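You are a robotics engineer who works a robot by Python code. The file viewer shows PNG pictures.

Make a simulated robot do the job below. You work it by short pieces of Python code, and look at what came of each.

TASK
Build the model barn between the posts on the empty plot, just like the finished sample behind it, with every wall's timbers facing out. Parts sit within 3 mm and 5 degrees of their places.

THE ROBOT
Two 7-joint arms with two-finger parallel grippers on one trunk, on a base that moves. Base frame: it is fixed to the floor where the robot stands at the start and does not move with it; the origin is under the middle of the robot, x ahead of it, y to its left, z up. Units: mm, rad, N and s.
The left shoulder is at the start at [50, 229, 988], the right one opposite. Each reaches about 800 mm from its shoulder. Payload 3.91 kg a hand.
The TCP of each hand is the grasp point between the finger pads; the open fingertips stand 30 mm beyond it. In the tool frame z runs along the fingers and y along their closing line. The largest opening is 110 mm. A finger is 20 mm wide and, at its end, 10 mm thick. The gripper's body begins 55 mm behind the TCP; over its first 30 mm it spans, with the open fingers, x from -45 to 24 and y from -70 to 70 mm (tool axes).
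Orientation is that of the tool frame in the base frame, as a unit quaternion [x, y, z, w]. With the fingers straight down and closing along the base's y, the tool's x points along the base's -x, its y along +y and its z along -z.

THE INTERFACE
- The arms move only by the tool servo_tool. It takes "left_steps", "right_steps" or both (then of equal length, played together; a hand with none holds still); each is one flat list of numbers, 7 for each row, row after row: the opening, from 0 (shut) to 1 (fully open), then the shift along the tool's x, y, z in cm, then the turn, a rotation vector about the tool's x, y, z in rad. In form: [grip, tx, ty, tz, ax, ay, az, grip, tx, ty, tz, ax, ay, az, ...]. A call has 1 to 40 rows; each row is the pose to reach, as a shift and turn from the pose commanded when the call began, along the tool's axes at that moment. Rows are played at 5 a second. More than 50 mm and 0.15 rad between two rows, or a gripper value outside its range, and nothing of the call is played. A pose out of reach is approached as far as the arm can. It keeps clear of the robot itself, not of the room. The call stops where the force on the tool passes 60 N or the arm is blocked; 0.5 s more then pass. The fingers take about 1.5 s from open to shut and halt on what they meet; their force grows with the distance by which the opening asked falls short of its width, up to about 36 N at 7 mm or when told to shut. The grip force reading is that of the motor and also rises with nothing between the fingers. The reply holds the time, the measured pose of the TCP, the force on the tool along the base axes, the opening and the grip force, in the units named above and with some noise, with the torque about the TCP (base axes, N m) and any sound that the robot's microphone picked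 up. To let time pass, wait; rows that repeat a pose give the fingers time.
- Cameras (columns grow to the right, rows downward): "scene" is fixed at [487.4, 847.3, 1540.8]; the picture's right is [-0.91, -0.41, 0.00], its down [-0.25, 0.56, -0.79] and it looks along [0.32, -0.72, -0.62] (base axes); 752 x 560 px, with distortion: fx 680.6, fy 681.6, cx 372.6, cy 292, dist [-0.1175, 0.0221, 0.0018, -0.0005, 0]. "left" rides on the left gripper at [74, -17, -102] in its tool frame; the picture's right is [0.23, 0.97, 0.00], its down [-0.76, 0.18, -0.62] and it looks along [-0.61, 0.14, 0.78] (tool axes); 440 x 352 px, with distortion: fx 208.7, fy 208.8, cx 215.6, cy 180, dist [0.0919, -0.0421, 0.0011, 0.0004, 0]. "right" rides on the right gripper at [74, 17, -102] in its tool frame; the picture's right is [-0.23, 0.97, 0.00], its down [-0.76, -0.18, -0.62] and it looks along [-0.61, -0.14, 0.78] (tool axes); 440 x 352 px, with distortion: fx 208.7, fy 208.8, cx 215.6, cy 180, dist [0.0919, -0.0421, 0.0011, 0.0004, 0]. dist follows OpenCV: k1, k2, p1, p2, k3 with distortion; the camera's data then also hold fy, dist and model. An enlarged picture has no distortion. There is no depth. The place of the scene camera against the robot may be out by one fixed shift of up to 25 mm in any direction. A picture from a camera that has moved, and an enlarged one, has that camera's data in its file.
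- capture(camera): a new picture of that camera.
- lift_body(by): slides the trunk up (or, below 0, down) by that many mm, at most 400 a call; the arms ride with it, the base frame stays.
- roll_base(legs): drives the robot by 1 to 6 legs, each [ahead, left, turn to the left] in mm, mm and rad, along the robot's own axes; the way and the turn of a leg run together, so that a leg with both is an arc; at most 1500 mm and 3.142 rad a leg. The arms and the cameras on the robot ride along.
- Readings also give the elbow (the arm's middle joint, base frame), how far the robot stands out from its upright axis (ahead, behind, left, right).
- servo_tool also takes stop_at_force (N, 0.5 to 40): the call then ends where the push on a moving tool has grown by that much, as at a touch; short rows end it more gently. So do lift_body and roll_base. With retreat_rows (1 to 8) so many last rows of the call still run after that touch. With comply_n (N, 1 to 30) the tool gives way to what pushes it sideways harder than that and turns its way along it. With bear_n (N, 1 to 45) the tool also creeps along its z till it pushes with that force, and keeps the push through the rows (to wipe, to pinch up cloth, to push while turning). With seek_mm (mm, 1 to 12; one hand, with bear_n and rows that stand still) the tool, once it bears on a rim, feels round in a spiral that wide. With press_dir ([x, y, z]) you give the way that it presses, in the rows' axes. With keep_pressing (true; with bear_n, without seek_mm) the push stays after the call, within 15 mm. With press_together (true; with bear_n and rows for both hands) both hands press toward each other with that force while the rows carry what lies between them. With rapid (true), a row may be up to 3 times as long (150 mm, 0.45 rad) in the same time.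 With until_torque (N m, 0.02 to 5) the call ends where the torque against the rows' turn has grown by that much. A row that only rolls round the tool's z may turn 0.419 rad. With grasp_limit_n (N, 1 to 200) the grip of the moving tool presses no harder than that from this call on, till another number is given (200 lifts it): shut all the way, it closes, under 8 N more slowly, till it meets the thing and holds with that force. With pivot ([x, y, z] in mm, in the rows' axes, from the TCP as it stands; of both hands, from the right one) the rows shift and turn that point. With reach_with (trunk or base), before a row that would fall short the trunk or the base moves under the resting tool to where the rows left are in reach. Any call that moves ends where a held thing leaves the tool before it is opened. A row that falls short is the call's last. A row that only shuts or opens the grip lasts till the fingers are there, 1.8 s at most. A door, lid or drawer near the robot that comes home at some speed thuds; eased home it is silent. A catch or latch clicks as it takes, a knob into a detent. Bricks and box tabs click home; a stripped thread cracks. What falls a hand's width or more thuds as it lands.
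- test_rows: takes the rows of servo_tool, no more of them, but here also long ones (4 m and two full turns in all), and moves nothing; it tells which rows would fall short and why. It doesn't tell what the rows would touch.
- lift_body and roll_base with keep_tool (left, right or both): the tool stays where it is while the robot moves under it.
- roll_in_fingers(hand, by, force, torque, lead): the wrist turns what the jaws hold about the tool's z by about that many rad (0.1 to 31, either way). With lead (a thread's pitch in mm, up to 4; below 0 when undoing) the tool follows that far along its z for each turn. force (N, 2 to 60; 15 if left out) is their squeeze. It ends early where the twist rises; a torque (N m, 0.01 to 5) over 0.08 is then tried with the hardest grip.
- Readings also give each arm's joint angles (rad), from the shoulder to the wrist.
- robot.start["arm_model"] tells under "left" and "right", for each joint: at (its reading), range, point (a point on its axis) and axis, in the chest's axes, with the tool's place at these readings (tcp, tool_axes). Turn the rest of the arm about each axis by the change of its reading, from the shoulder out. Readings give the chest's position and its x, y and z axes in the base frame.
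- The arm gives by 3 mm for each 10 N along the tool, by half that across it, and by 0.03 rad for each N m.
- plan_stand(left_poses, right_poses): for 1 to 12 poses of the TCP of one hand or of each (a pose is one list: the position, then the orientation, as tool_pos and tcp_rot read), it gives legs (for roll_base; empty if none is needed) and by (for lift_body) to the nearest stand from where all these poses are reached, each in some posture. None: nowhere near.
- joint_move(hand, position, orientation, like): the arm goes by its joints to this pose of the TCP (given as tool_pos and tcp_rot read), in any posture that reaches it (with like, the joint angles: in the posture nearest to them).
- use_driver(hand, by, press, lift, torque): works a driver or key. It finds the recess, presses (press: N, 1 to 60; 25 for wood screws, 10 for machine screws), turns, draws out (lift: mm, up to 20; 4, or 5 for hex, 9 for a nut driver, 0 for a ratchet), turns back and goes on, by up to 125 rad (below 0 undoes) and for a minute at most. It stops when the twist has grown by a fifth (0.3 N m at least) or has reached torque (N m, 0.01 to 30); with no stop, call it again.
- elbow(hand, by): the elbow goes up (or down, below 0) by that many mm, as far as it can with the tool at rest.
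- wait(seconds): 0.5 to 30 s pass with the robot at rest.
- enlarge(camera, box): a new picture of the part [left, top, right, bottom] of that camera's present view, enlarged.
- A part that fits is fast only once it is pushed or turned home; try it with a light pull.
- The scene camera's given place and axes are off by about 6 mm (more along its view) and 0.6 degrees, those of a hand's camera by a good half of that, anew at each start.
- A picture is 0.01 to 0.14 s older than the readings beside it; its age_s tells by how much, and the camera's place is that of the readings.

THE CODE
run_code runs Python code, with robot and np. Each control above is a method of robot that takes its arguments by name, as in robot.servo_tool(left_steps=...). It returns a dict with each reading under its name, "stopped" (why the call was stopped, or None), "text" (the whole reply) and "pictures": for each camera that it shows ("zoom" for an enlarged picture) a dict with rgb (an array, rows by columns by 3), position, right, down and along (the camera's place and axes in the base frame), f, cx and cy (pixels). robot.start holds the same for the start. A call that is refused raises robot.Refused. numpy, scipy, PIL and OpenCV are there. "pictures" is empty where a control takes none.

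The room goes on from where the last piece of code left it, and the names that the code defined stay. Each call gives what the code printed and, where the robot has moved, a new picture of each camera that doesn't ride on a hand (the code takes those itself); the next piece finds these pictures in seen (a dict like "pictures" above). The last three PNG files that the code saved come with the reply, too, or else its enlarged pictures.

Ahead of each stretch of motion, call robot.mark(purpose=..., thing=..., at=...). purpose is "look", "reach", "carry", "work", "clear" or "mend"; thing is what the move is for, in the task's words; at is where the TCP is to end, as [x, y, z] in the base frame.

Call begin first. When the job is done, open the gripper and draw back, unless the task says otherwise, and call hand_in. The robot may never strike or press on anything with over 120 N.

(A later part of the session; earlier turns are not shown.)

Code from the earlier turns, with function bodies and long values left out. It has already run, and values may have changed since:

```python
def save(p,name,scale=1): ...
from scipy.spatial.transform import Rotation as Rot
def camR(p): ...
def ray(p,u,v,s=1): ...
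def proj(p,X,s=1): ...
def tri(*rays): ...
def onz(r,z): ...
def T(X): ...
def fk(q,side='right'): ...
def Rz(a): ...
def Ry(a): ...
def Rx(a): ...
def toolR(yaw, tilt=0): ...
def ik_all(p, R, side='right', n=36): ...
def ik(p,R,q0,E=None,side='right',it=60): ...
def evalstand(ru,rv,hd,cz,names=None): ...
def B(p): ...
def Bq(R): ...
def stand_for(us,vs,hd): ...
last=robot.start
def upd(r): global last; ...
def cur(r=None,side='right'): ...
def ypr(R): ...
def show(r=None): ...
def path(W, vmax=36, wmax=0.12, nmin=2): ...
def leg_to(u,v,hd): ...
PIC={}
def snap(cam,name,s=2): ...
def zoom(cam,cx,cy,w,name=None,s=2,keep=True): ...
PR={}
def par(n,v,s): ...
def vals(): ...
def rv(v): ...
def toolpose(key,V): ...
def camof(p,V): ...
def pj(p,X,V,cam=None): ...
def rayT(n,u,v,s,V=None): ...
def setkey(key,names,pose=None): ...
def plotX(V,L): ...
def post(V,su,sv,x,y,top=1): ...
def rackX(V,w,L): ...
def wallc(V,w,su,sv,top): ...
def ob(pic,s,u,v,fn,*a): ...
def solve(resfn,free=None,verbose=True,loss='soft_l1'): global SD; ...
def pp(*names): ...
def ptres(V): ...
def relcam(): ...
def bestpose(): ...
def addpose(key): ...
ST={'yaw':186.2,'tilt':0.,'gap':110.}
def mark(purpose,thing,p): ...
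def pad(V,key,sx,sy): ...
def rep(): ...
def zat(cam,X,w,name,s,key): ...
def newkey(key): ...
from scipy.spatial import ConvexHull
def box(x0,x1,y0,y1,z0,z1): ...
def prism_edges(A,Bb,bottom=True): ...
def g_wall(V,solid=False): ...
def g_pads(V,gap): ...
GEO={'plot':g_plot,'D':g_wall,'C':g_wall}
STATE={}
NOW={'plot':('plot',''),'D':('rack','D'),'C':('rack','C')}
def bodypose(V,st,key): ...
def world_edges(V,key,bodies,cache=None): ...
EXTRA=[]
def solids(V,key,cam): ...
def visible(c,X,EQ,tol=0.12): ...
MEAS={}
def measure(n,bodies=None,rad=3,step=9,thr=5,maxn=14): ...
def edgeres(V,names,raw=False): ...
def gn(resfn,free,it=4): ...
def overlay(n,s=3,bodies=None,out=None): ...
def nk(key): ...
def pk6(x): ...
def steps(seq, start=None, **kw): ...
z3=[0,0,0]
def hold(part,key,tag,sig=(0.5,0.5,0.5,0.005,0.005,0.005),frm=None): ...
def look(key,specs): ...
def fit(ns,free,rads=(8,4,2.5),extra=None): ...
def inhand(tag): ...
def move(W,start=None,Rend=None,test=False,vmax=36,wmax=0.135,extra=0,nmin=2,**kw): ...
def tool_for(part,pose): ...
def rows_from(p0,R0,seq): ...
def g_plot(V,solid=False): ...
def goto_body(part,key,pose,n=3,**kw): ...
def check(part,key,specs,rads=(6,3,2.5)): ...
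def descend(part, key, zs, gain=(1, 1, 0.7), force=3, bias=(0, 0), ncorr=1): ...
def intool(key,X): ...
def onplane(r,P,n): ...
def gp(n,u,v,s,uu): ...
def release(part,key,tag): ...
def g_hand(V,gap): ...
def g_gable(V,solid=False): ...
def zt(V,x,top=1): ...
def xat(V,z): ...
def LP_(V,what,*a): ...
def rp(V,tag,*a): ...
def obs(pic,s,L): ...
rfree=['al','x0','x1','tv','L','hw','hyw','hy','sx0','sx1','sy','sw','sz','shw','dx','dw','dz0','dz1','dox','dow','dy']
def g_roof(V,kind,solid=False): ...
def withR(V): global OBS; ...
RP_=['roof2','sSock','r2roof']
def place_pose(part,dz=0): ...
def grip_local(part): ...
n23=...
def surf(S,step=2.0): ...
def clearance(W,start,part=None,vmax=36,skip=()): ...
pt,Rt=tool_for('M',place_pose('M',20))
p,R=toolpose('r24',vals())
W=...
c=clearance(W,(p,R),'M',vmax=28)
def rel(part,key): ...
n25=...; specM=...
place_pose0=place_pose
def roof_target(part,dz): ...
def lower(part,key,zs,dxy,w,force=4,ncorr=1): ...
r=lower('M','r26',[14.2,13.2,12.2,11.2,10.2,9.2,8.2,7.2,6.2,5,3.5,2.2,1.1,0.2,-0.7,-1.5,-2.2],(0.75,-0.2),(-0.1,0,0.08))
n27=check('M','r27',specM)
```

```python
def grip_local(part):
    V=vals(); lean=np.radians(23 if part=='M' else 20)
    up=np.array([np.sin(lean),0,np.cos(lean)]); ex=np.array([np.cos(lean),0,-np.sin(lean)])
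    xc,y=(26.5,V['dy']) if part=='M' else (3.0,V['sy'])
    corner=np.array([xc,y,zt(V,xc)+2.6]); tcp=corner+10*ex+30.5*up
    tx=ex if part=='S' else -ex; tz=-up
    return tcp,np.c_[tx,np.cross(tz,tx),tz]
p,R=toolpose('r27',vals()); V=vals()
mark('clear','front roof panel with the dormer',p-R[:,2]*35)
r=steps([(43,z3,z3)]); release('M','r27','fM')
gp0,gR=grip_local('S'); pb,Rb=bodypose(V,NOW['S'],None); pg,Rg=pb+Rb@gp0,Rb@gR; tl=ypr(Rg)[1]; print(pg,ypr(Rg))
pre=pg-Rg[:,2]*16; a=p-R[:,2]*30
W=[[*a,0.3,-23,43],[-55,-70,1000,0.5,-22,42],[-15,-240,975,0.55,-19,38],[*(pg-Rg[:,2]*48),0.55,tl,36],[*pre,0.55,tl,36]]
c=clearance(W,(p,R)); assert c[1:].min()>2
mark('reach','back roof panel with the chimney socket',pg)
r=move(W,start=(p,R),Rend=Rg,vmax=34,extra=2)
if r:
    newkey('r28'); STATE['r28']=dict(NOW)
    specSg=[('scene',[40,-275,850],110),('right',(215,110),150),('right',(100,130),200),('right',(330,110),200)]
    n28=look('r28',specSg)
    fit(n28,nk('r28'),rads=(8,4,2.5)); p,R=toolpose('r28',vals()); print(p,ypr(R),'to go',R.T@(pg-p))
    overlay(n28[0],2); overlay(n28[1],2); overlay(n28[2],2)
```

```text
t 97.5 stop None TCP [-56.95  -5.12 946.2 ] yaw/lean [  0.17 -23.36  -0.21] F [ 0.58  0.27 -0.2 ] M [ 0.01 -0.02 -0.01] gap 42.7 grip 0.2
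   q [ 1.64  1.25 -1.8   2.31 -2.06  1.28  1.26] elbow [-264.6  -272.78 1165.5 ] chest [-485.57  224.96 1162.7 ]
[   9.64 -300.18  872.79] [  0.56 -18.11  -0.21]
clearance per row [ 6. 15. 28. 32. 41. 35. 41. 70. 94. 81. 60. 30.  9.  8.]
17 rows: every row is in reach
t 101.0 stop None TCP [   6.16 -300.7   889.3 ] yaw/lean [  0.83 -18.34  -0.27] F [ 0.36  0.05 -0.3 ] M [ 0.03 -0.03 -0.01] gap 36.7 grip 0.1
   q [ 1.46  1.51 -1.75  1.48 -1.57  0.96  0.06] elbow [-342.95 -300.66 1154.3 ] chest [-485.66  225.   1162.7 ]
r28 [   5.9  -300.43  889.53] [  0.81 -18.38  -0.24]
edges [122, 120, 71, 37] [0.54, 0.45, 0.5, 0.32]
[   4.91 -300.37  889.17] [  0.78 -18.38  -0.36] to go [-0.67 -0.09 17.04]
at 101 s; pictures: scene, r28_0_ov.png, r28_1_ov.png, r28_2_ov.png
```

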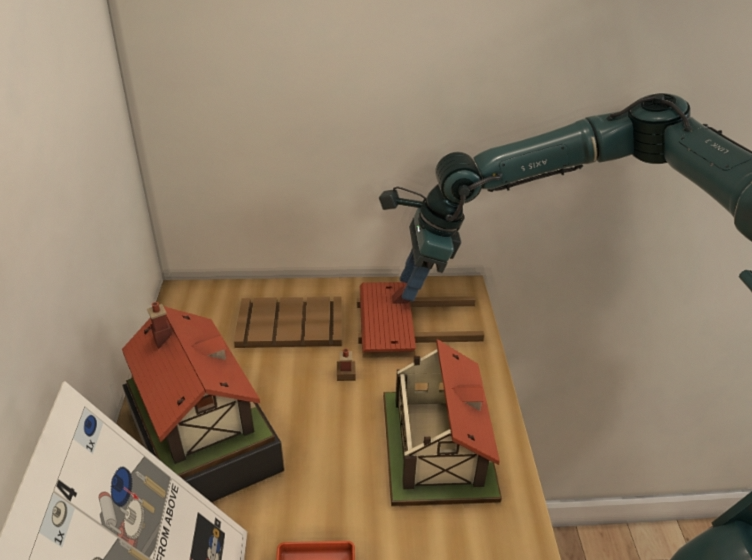

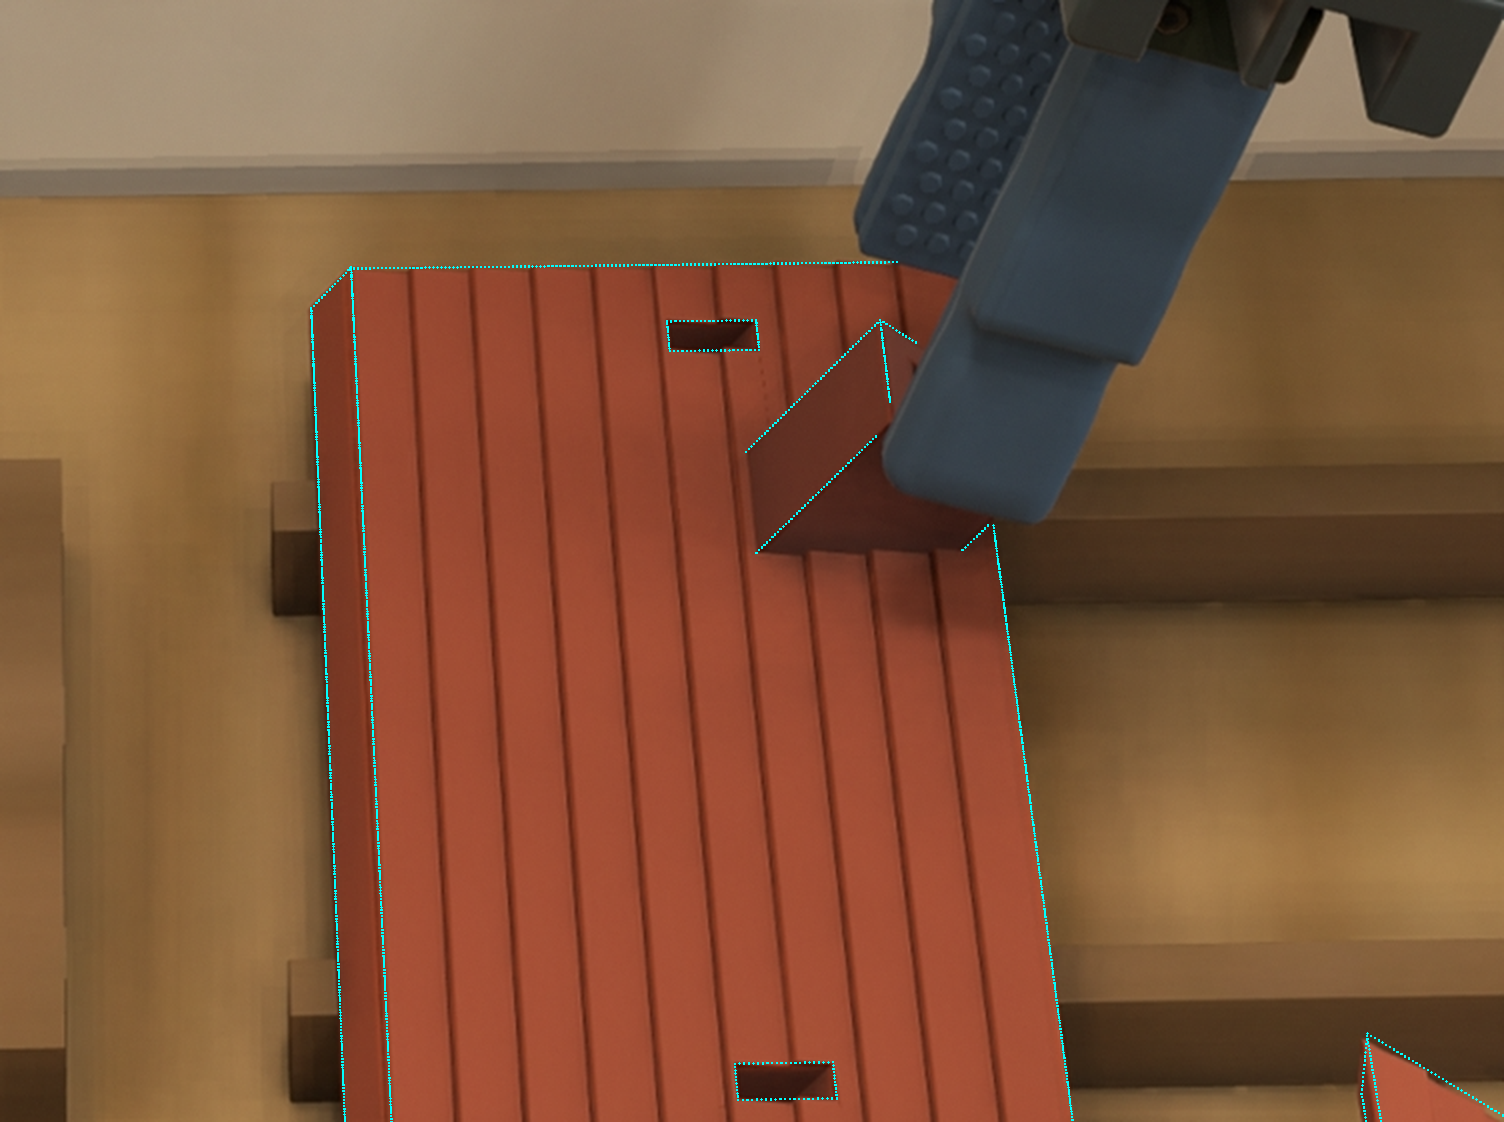

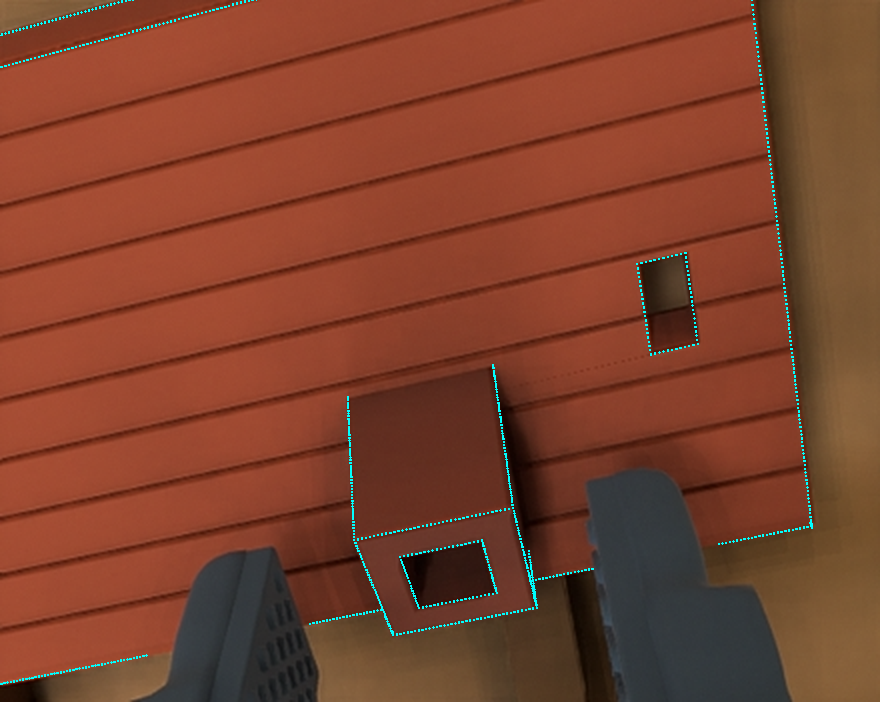

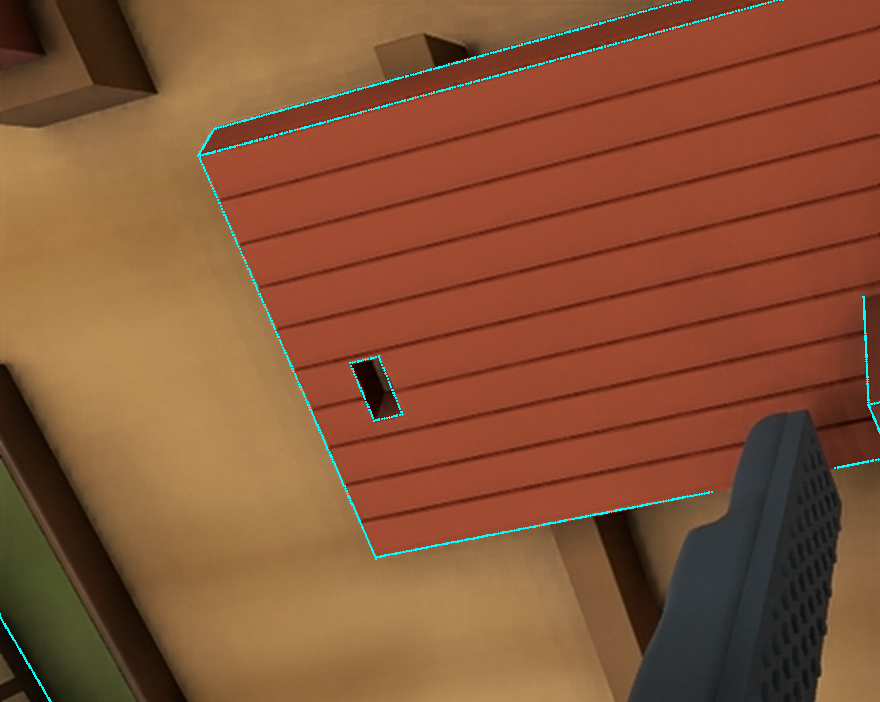

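```python
RP2=RP_+n23+n28+n25
for it in range(2):
    for n in RP2: measure(n,rad=2.5)
    gn(lambda V:np.r_[edgeres(V,RP2),withR(V)*0.5],rfree+pk6('rS')+pk6('rM')+nk('r23')+nk('r28')+nk('r25')+pk6('hM')+pk6('fM'),it=2)
pp(*rfree); print([(n,round(float(np.median(np.abs(edgeres(vals(),[n],True)))),2)) for n in RP2])
V=vals(); gp0,gR=grip_local('S'); pb,Rb=bodypose(V,NOW['S'],None); pg,Rg=pb+Rb@gp0,Rb@gR
p,R=toolpose('r28',V); print(p,ypr(R),'to go',R.T@(pg-p))
Rg=rv(Rot.from_matrix(Rg@R.T).as_rotvec()*0.6)@R
r=move([[*pg,0.55,tl,28]],start=(p,R),Rend=Rg,vmax=10,extra=1)
r=steps([(0,z3,z3),(0,z3,z3)])
newkey('r29'); STATE['r29']=dict(NOW)
n29=look('r29',specSg)
fit(n29,nk('r29'),rads=(8,4,2.5)); hold('S','r29','hS',sig=(1,1,1,.01,.01,.01))
fit(n29,nk('r29')+pk6('hS'),rads=(5,3,2.5)); pp(*pk6('hS')); p,R=toolpose('r29',vals()); print(p,ypr(R),'to go',R.T@(pg-p))
overlay(n29[0],2); overlay(n29[1],2)
```

```text
al=37.9305±0.0385  x0=0.49±0.02  x1=61.84±0.03  tv=7.77±0.04  L=84.84±0.03  hw=4.47±0.01  hyw=3.10±0.02  hy=70.11±0.03  sx0=4.04±0.05  sx1=24.02±0.04  sy=-36.07±0.04  sw=10.01±0.02  sz=15.15±0.05  shw=5.31±0.02  dx=47.88±0.04  dw=13.26±0.09  dz0=-9.92±0.08  dz1=0.15±0.09  dox=49.92±0.05  dow=14.90±0.03  dy=-0.13±0.05
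[('roof2', 0.35), ('sSock', 0.23), ('r2roof', 0.21), ('r23_0', 0.3), ('r23_1', 0.28), ('r23_2', 0.14), ('r23_3', 0.17), ('r28_0', 0.43), ('r28_1', 0.29), ('r28_2', 0.28), ('r28_3', 0.19), ('r25_0', 0.26), ('r25_1', 0.25), ('r25_2', 0.13), ('r25_3', 0.12), ('r25_4', 0.16)]
[   4.97 -300.25  889.43] [  0.83 -18.34  -0.23] to go [-0.85 -0.23 17.37]
5 rows: every row is in reach
t 102.1 stop None TCP [  11.02 -299.4   872.7 ] yaw/lean [  0.82 -18.48  -0.35] F [0.44 0.45 0.1 ] M [0.01 0.   0.01] gap 28.7 grip 0.1
   q [ 1.43  1.48 -1.76  1.44 -1.56  0.91  0.06] elbow [-335.78 -297.14 1151.4 ] chest [-485.57  224.96 1162.7 ]
t 102.9 stop None TCP [  10.94 -299.36  872.7 ] yaw/lean [  0.82 -18.48  -0.35] F [ 0.9  -0.66  0.8 ] M [ 0.   -0.01 -0.02] gap 19.1 grip 36.3
   q [ 1.43  1.48 -1.76  1.44 -1.56  0.91  0.06] elbow [-331.82 -295.41 1156.3 ] chest [-485.57  224.96 1162.7 ]
r29 [  10.59 -299.38  872.91] [  0.8  -18.47  -0.31]
edges [109, 95, 74, 37] [0.93, 0.25, 0.23, 0.21]
edges [116, 94, 74, 37] [0.41, 0.28, 0.31, 0.21]
hSx=-0.00±0.03  hSy=-0.01±0.02  hSz=0.06±0.08  hSrx=-0.0001±0.0007  hSry=0.0014±0.0014  hSrz=0.0004±0.0005
[   9.99 -299.75  872.54] [  0.83 -18.47  -0.21] to go [-0.3   0.21 -0.25]
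at 103 s; pictures: scene, r29_0_ov.png, r29_1_ov.png
```

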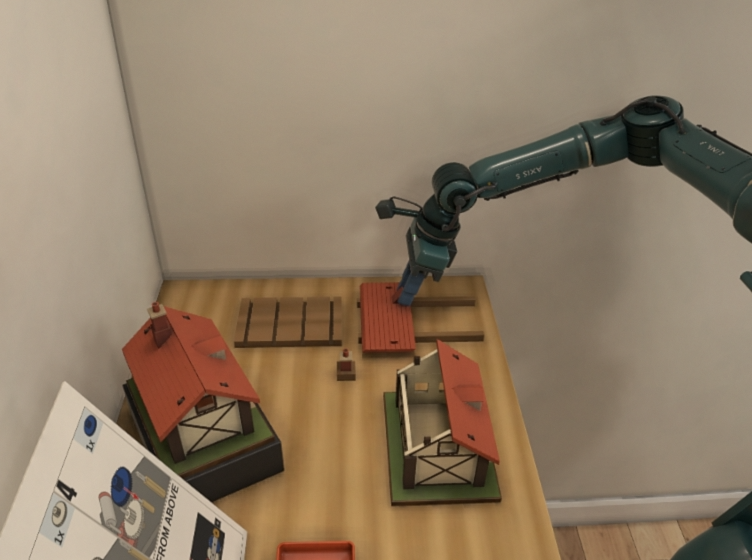

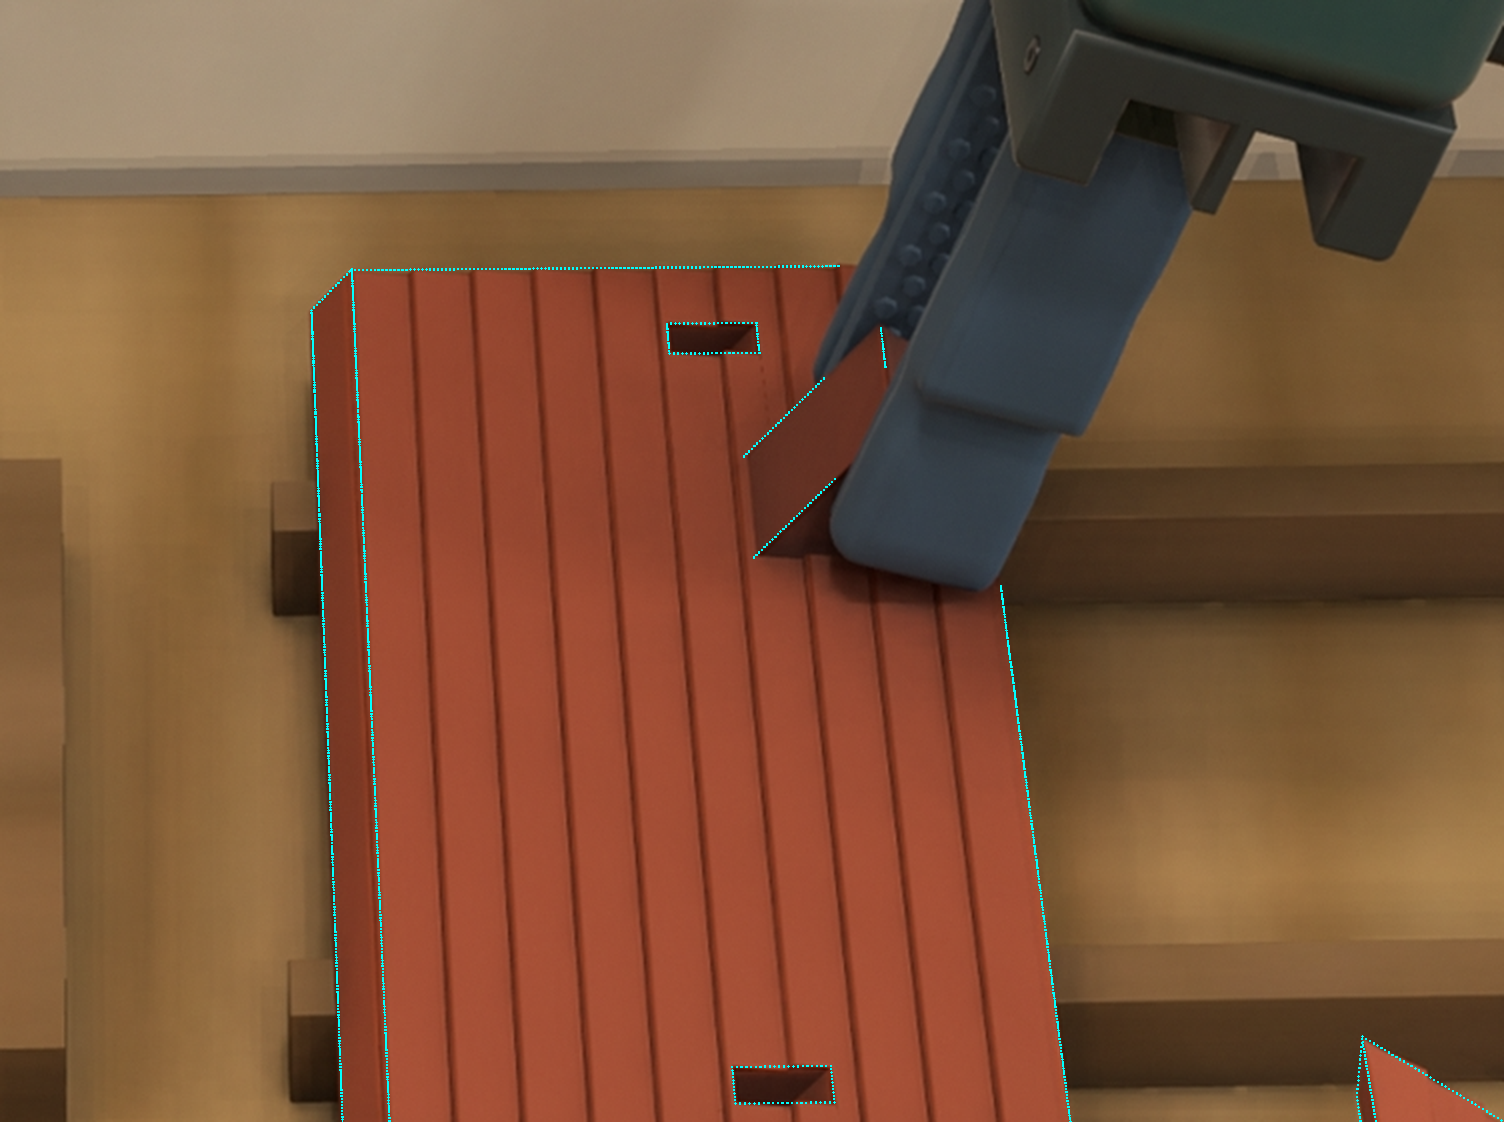

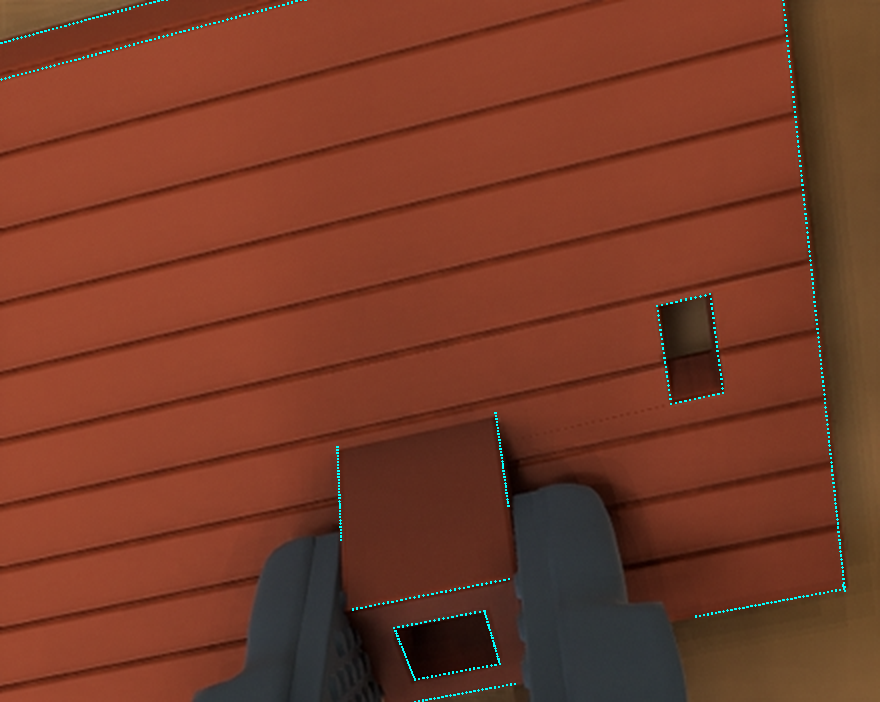

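```python
zoom('scene',346,364,48,'sChim',2)['key']='r29'
print('pot top',tri(rayT('rack',560,402,1),rayT('r1rack',1142,153,3)))
EXTRA=[box(100,132,-158,-124,820,885)]
pt,Rt=tool_for('S',place_pose('S',21)); print(pt,ypr(Rt)); p,R=toolpose('r29',vals()); tl2=ypr(Rt)[1]
W=[[p[0]+1,p[1]+1,912,0.6,-14,0],[20,-255,990,0.6,9,0],[20,-150,1008,0.6,tl2-0.5,0],[pt[0]+1,pt[1]-12,998,0.6,tl2,0],[*pt,0.6,tl2,0]]
c=clearance(W,(p,R),'S',vmax=28); EXTRA=[]
assert c.min()>4
mark('carry','back roof panel with the chimney socket',tool_for('S',place_pose('S',0))[0])
r=move(W,start=(p,R),Rend=Rt,vmax=28,wmax=0.1,extra=2)
if r:
    specS=[('scene',[0,66,915],124),('scene',[0,-40,945],124),('right',(215,100),180),('right',(110,140),170),('right',(330,110),170)]
    n30=check('S','r30',specS,rads=(10,5,2.5)); fit(n30,nk('r30')+pk6('hS')+pk6('fM')+pk6('fA'),rads=(3,2.5)); rel('S','r30'); rel('M','r30'); rel('A','r30'); pp(*pk6('hS'))
    overlay(n30[0],2); overlay(n30[3],2); save(PIC['sChim'],'sChim.png',2)
```

```text
pot top (array([ 115.01, -144.7 ,  866.94]), array([0.04, 0.04]))
[ 14.99 -40.07 984.66] [ 0.98 19.81  0.16]
clearance per row [20. 20. 19. 11. 13. 19. 25. 26. 27. 28. 27. 25. 22. 18.  9.  6.]
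18 rows: every row is in reach
t 106.7 stop None TCP [ 16.88 -40.13 985.2 ] yaw/lean [ 0.65 19.79  0.27] F [-0.3  -1.08 -1.4 ] M [-0.01 -0.    0.02] gap 19.1 grip 35.7
   q [ 1.63  0.87 -1.64  1.38 -1.33  1.83  0.63] elbow [-174.38 -197.52 1171.2 ] chest [-485.83  224.42 1159.5 ]
r30 [ 16.89 -40.02 985.24] [ 0.63 19.85  0.24]
edges [359, 169, 103, 70, 36] [0.46, 0.79, 0.48, 0.59, 0.85]
S offset [ 2.88 -0.58 20.86] turn deg [-0.15 -0.06 -0.07] ends [ 2.99 -0.66 20.71] [ 2.81 -0.66 21.07]
tool [ 17.79 -40.57 984.64] [ 0.86 19.75  0.28]
edges [364, 170, 105, 71, 36] [0.34, 0.52, 0.32, 0.57, 0.29]
S offset [ 2.88 -0.71 20.78] turn deg [-0.18 -0.03 -0.04] ends [ 2.94 -0.79 20.57] [ 2.84 -0.79 21.02]
M offset [-0.16  1.41  1.48] turn deg [ 0.01  0.21 -0.16] ends [-0.43  1.49  1.57] [-0.04  1.49  1.58]
A offset [ 0.2  -0.29  0.27] turn deg [-0.32 -0.05  0.09] ends [ 0.2  -0.22  0.31] [ 0.2  -0.35  0.23]
hSx=0.14±0.03  hSy=0.21±0.02  hSz=-0.21±0.06  hSrx=-0.0027±0.0007  hSry=0.0002±0.0010  hSrz=-0.0040±0.0004
at 107 s; pictures: scene, r30_0_ov.png, r30_3_ov.png, sChim.png
```

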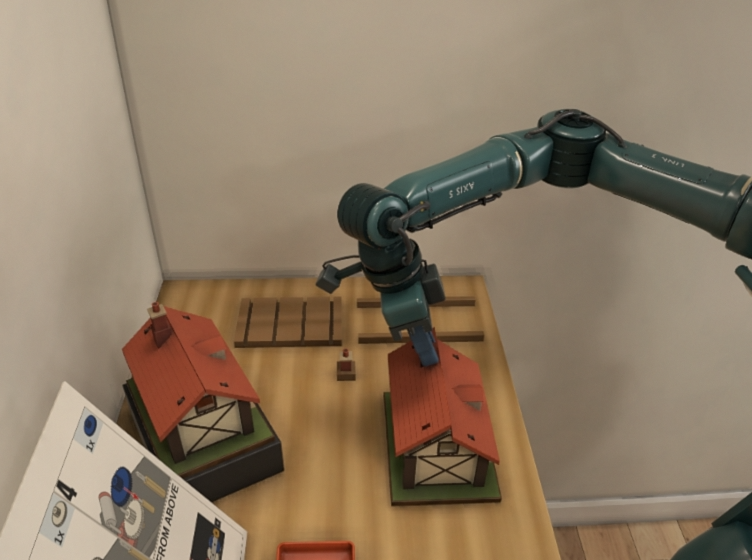

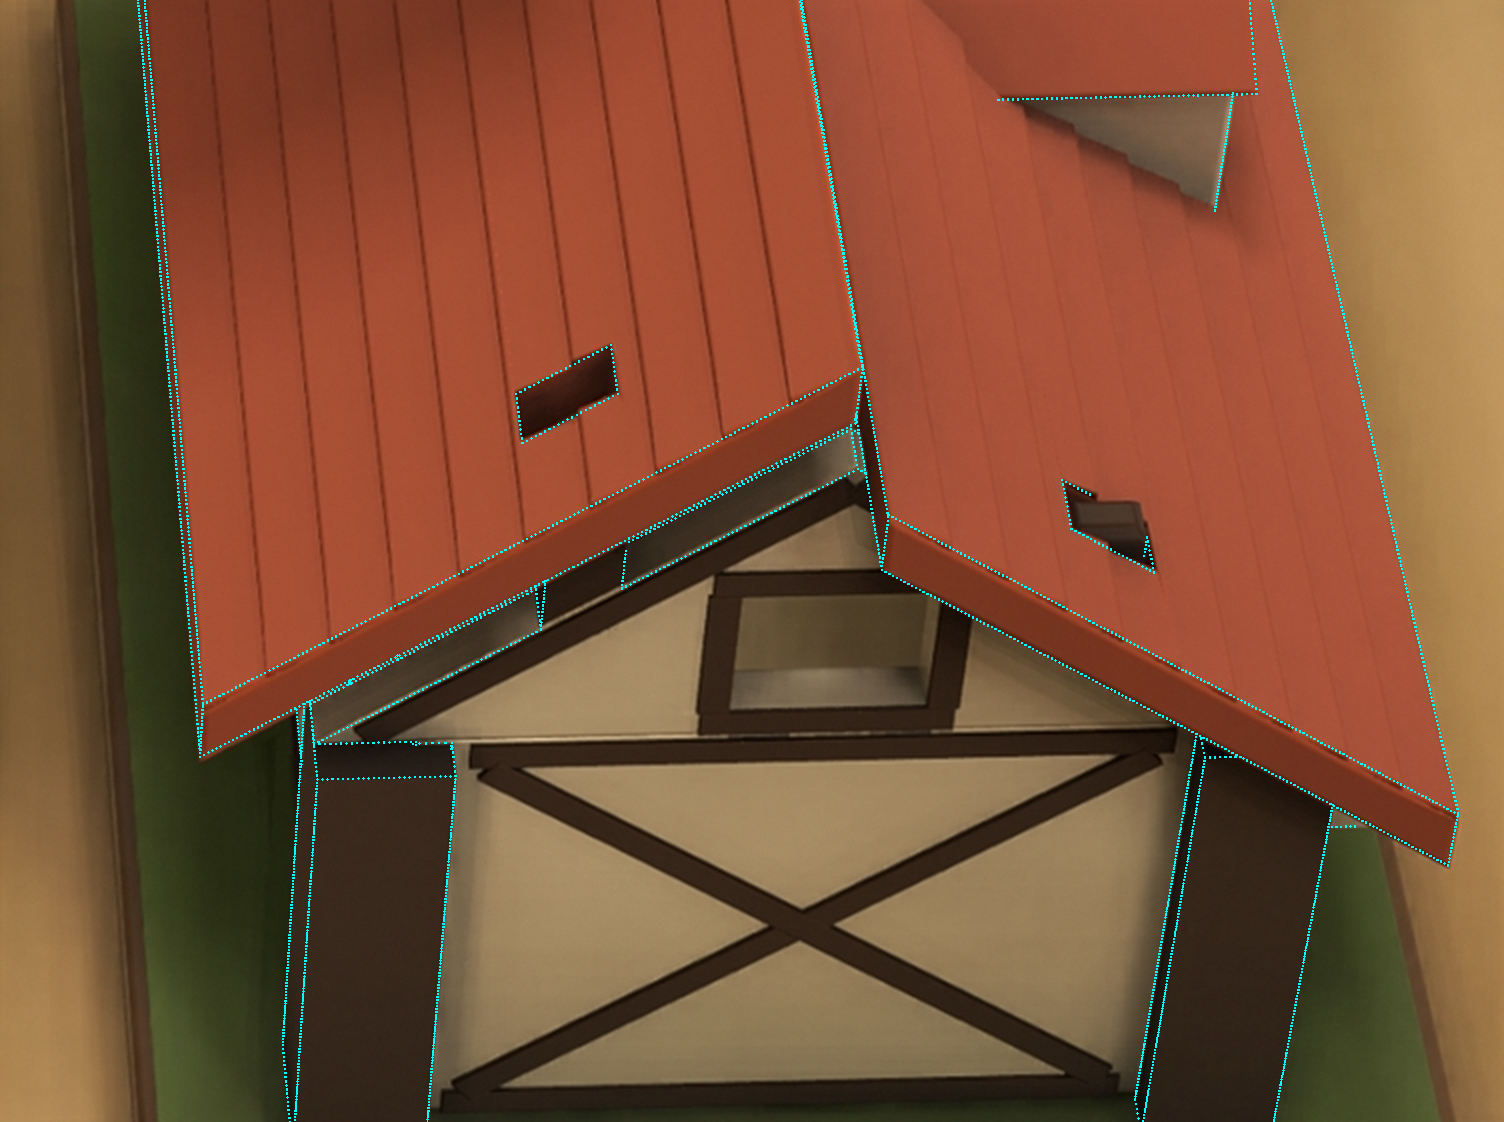

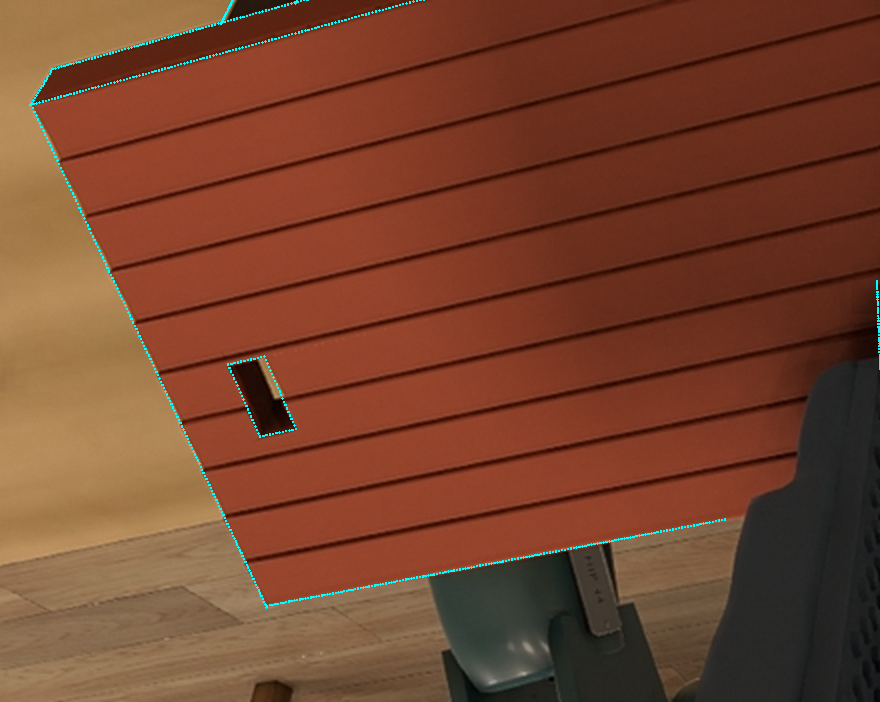

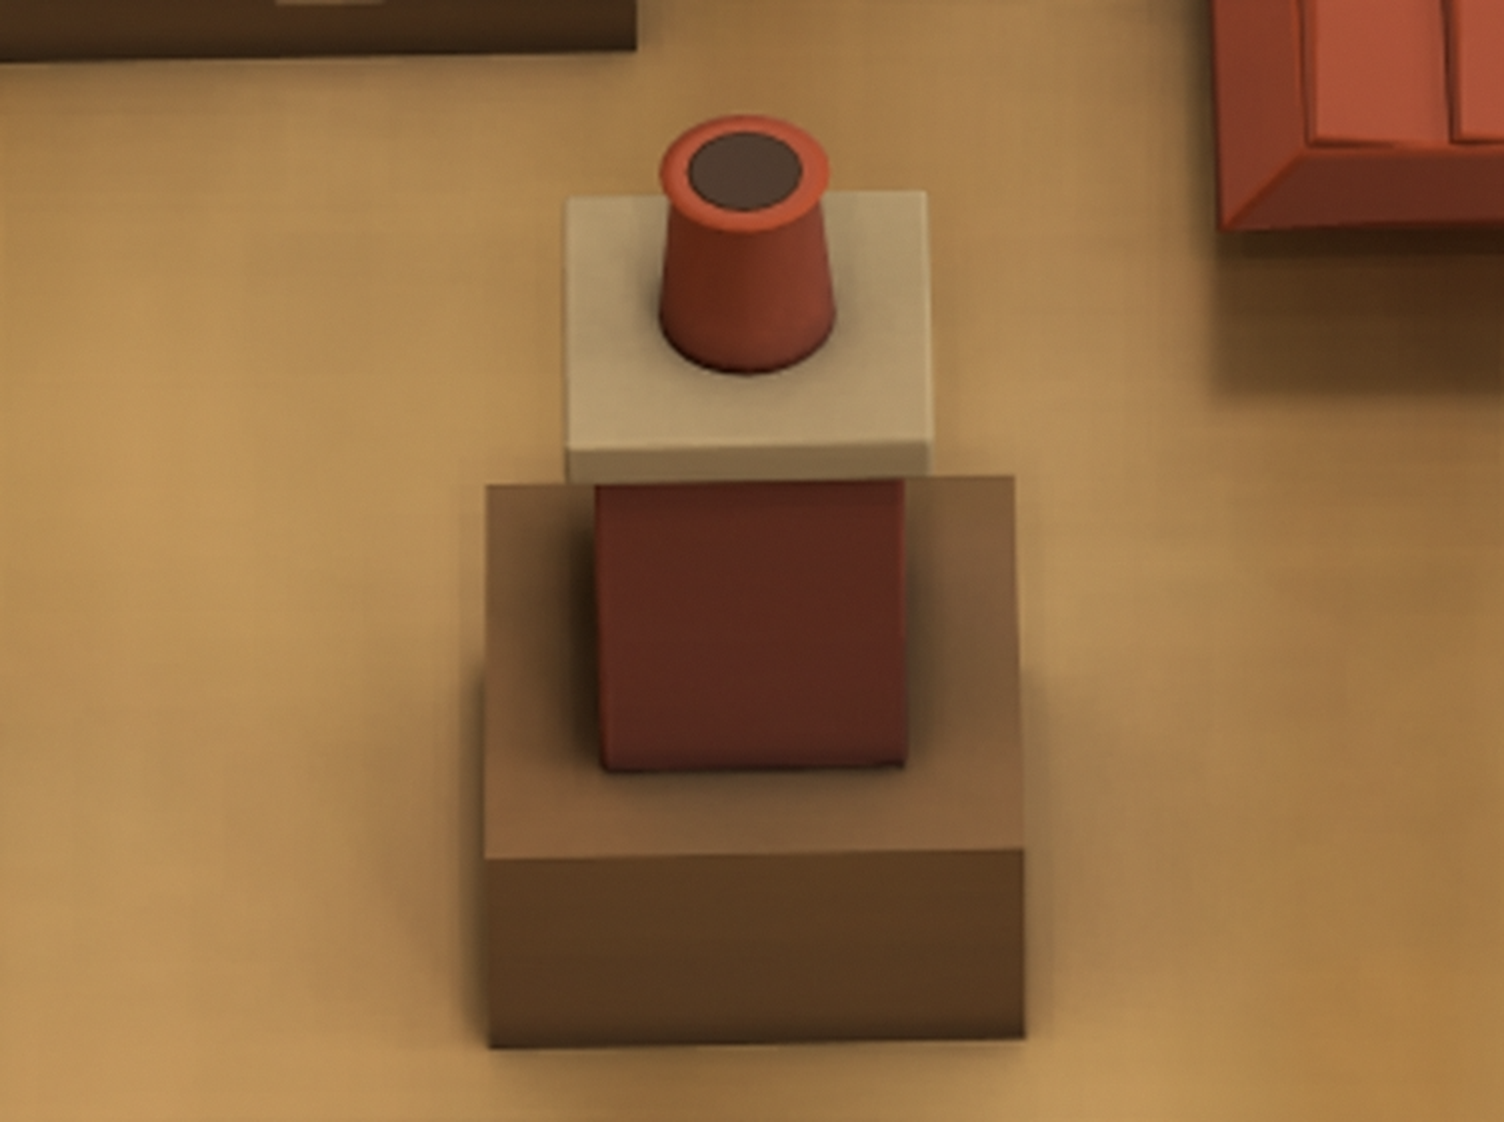

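```python
snap('right','r30',3); PIC['r30'].update(cam='right',key='r30')
n30b=look('r30',[('right',(130,45),110),('right',(240,40),100)])
for k in pk6('fM'): PR[k][0]=0
PR['fMy'][2]=0.15
fit(n30+n30b,nk('r30')+pk6('hS')+pk6('fM')+pk6('fA'),rads=(4,2.5,2.5)); rel('S','r30'); rel('M','r30'); rel('A','r30'); pp(*nk('r30'))
overlay(n30b[0],2); overlay(n30b[1],2)
```

```text
edges [79, 95, 106, 70, 36, 79, 95] [0.14, 0.15, 0.23, 0.5, 0.28, 0.14, 0.15]
S offset [ 3.11 -0.21 20.27] turn deg [-0.31 -0.24 -0.  ] ends [ 3.2  -0.33 19.99] [ 3.19 -0.32 20.76]
M offset [-0.47 -0.01  0.68] turn deg [ 0.06 -0.   -0.38] ends [-0.94  0.19  0.61] [-0.    0.19  0.75]
A offset [0. 0. 0.] turn deg [0. 0. 0.] ends [-0. -0.  0.] [0. 0. 0.]
nr30x=0.81±0.12  nr30y=-0.06±0.11  nr30z=-1.31±0.11  nr30rx=0.0003±0.0008  nr30ry=-0.0000±0.0009  nr30rz=-0.0012±0.0004
at 107 s; pictures: r30.png, r30_0_ov.png, r30_1_ov.png
```

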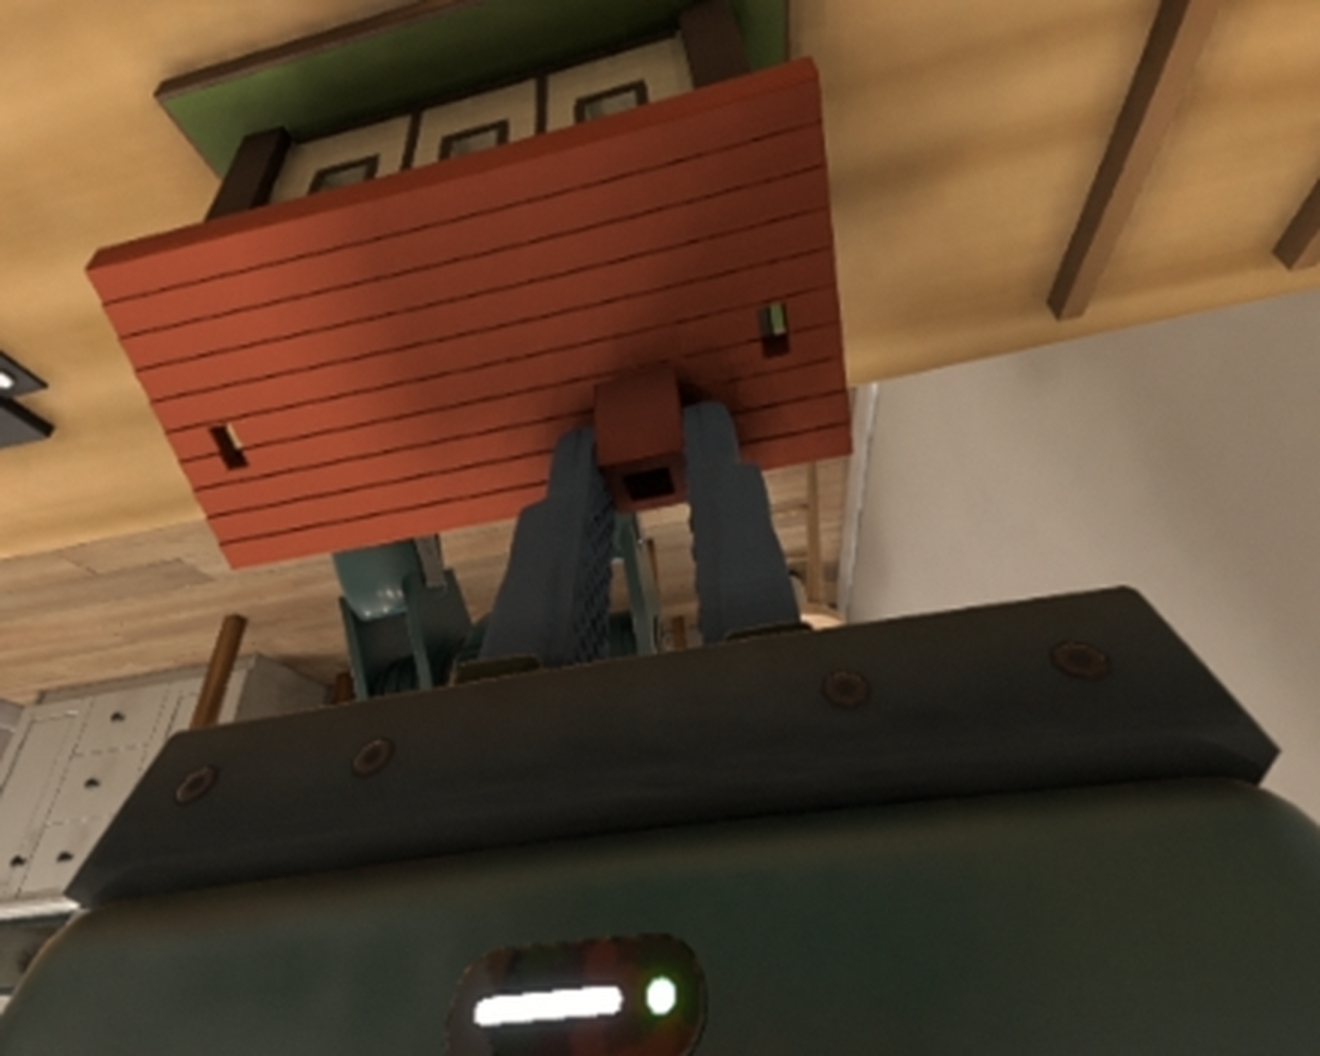

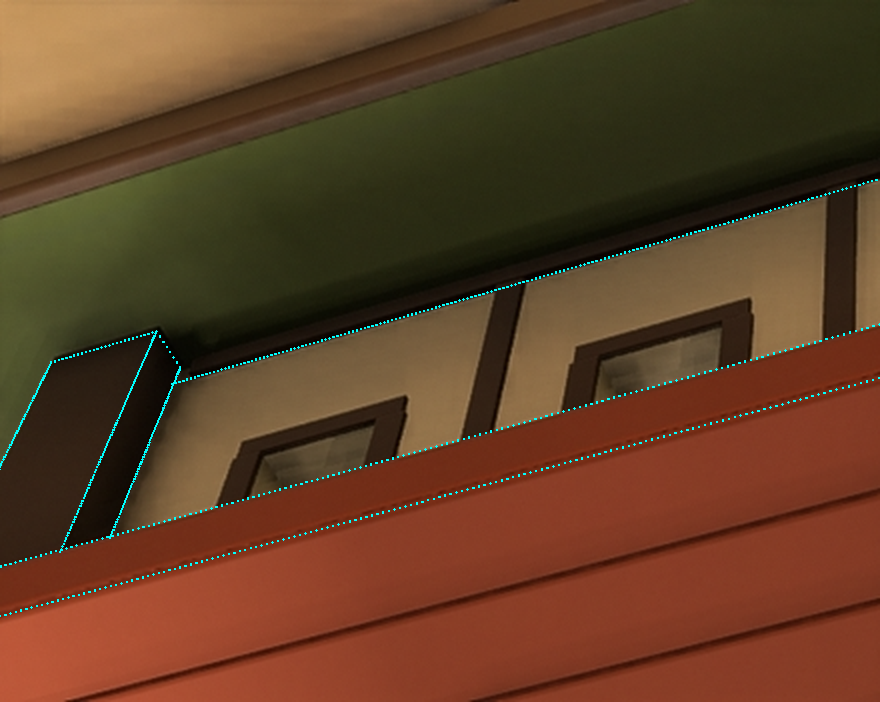

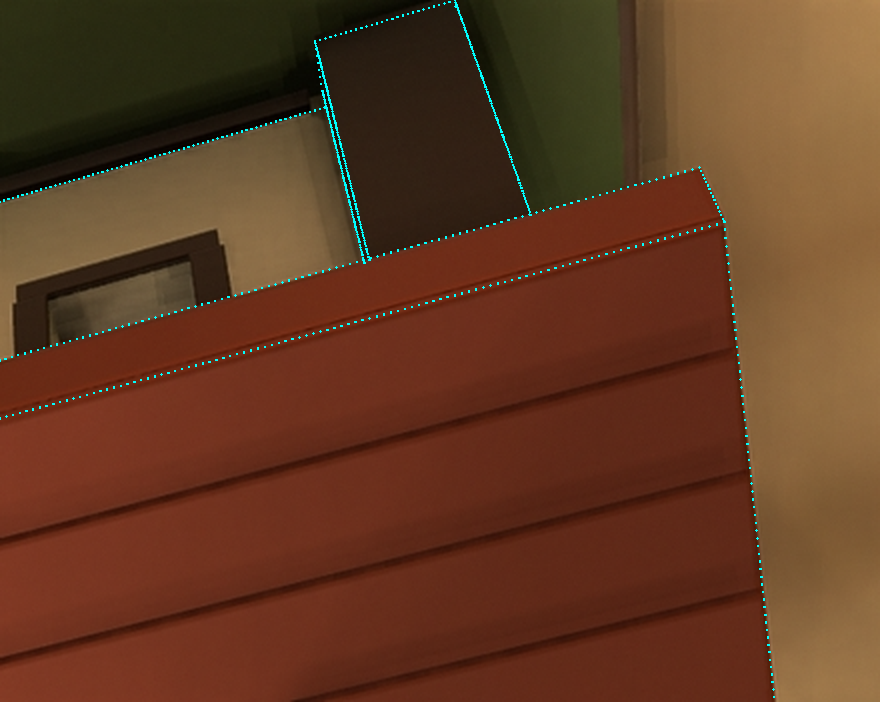

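```python
g_wall0=g_wall
def g_wall(V,solid=False):
    E=g_wall0(V,solid)
    if solid: return E
    return E[~((np.abs(E[:,0,2])<1e-6)&(np.abs(E[:,1,2])<1e-6))]
GEO['C']=GEO['D']=g_wall; MEAS.clear()
specS=[('scene',[0,66,915],124),('scene',[0,-40,945],124),('right',(215,100),180),('right',(110,140),170),('right',(110,50),110),('right',(240,40),100)]
n30=look('r30',specS)
fit(n30,nk('r30')+pk6('hS')+pk6('fM')+pk6('fA'),rads=(4,2.5,2.5)); d,w=rel('S','r30'); rel('M','r30'); rel('A','r30'); pp(*nk('r30'))
tgt=np.array([0.1,0.12]); dxy=(tgt-d[:2])*np.array([0.85,0.7]); ww=(np.array([0,0,-0.2])-w)*0.4; print(dxy,ww)
r=steps([(0,[dxy[0]*f,dxy[1]*f,-5.2*g],ww*f) for f,g in ((0.5,0.33),(1,0.7),(1,1))],start=toolpose('r30',vals()))
n31=check('S','r31',specS)
```

```text
edges [360, 159, 94, 70, 74, 85] [0.36, 0.61, 0.28, 0.46, 0.29, 0.33]
S offset [ 2.96 -0.21 21.41] turn deg [-0.28 -0.03 -0.06] ends [ 3.04 -0.34 21.08] [ 2.9  -0.34 21.77]
M offset [-0.32  0.2   0.46] turn deg [-0.03  0.37 -0.12] ends [-0.6   0.24  0.66] [-0.29  0.24  0.59]
A offset [ 0.16 -0.3   0.28] turn deg [-0.32 -0.05  0.13] ends [ 0.16 -0.2   0.32] [ 0.17 -0.4   0.25]
nr30x=0.44±0.05  nr30y=-0.09±0.08  nr30z=-0.30±0.10  nr30rx=0.0009±0.0006  nr30ry=-0.0015±0.0004  nr30rz=-0.0024±0.0004
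[-2.44  0.32] [ 0.11  0.01 -0.06]
t 107.6 stop None TCP [ 15.66 -39.2  980.  ] yaw/lean [ 0.64 19.74  0.16] F [-0.36 -0.05 -0.5 ] M [-0.02  0.01  0.  ] gap 19.1 grip 36.4
   q [ 1.62  0.87 -1.64  1.4  -1.33  1.82  0.64] elbow [-177.05 -194.1  1170.7 ] chest [-485.83  224.42 1159.5 ]
r31 [ 14.99 -39.88 980.08] [ 0.69 19.77  0.17]
edges [304, 143, 95, 70, 75, 84] [0.38, 0.49, 0.3, 0.46, 0.28, 0.39]
S offset [ 0.41 -0.04 16.54] turn deg [-0.23 -0.09 -0.04] ends [ 0.48 -0.14 16.3 ] [ 0.39 -0.14 16.87]
tool [ 14.76 -39.99 980.07] [ 0.55 19.71  0.11]
at 108 s; pictures: scene, 320_zoom.png, 321_zoom.png, 322_zoom.png
```

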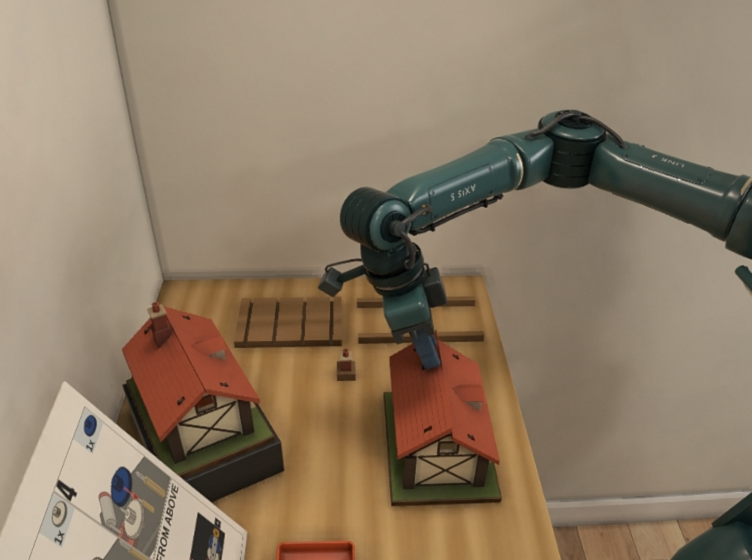

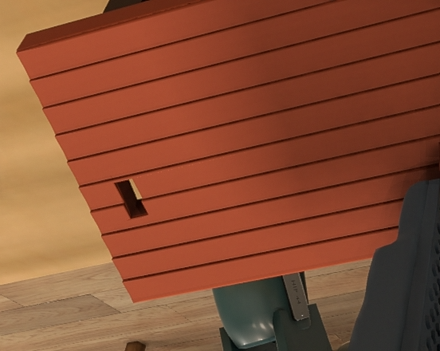

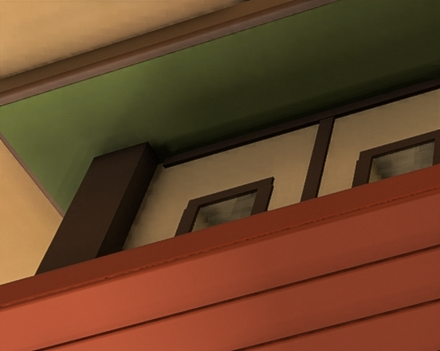

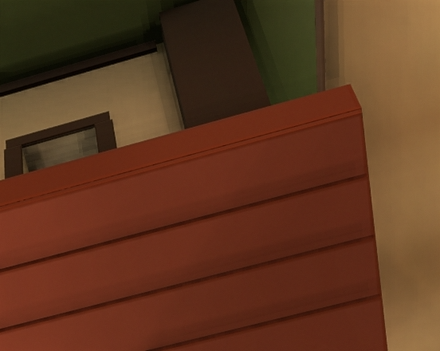

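```python
r=lower('S','r31',[15.2,13.9,12.8,11.7,10.6,9.5,8.4,7.3,6.2,5,3.5,2.2,1.1,0.2,-0.7,-1.5,-2.2],(-0.3,0.2),(0.08,0,-0.05))
specS[1]=('scene',[0,-50,935],124)
n32=check('S','r32',specS); overlay(n32[0],2); save(PIC[n32[2]],'raw.png',2);overlay(n32[3],2)
```

```text
t 111.4 stop stopped in row 16 (right hand): the force on the tool changed by as much as was asked; the commanded pose now lies on the row's line, as far along as the tool got TCP [ 14.8  -38.45 964.7 ] yaw/lean [ 0.82 19.66 -0.16] F [ 0.5  -0.58  0.  ] M [-0.09 -0.05  0.02] gap 19.1 grip 36.0
   q [ 1.59  0.88 -1.65  1.4  -1.34  1.79  0.63] elbow [-178.17 -198.45 1159.9 ] chest [-485.92  224.46 1159.5 ]
   ! stopped in row 16 (right hand): the force on the tool changed by as much as was asked; the commanded pose now lies on the row's line, as far along as the tool got
r32 [ 14.24 -39.03 964.87] [ 0.72 19.65 -0.16]
edges [269, 172, 104, 91, 64, 71] [0.39, 0.84, 0.24, 0.48, 0.1, 0.52]
S offset [0.69 1.28 1.63] turn deg [-0.25 -0.27 -0.01] ends [0.79 1.19 1.45] [0.78 1.19 2.05]
tool [ 14.95 -38.64 965.23] [ 0.58 19.53  0.13]
at 111 s; pictures: scene, r32_0_ov.png, raw.png, r32_3_ov.png
```

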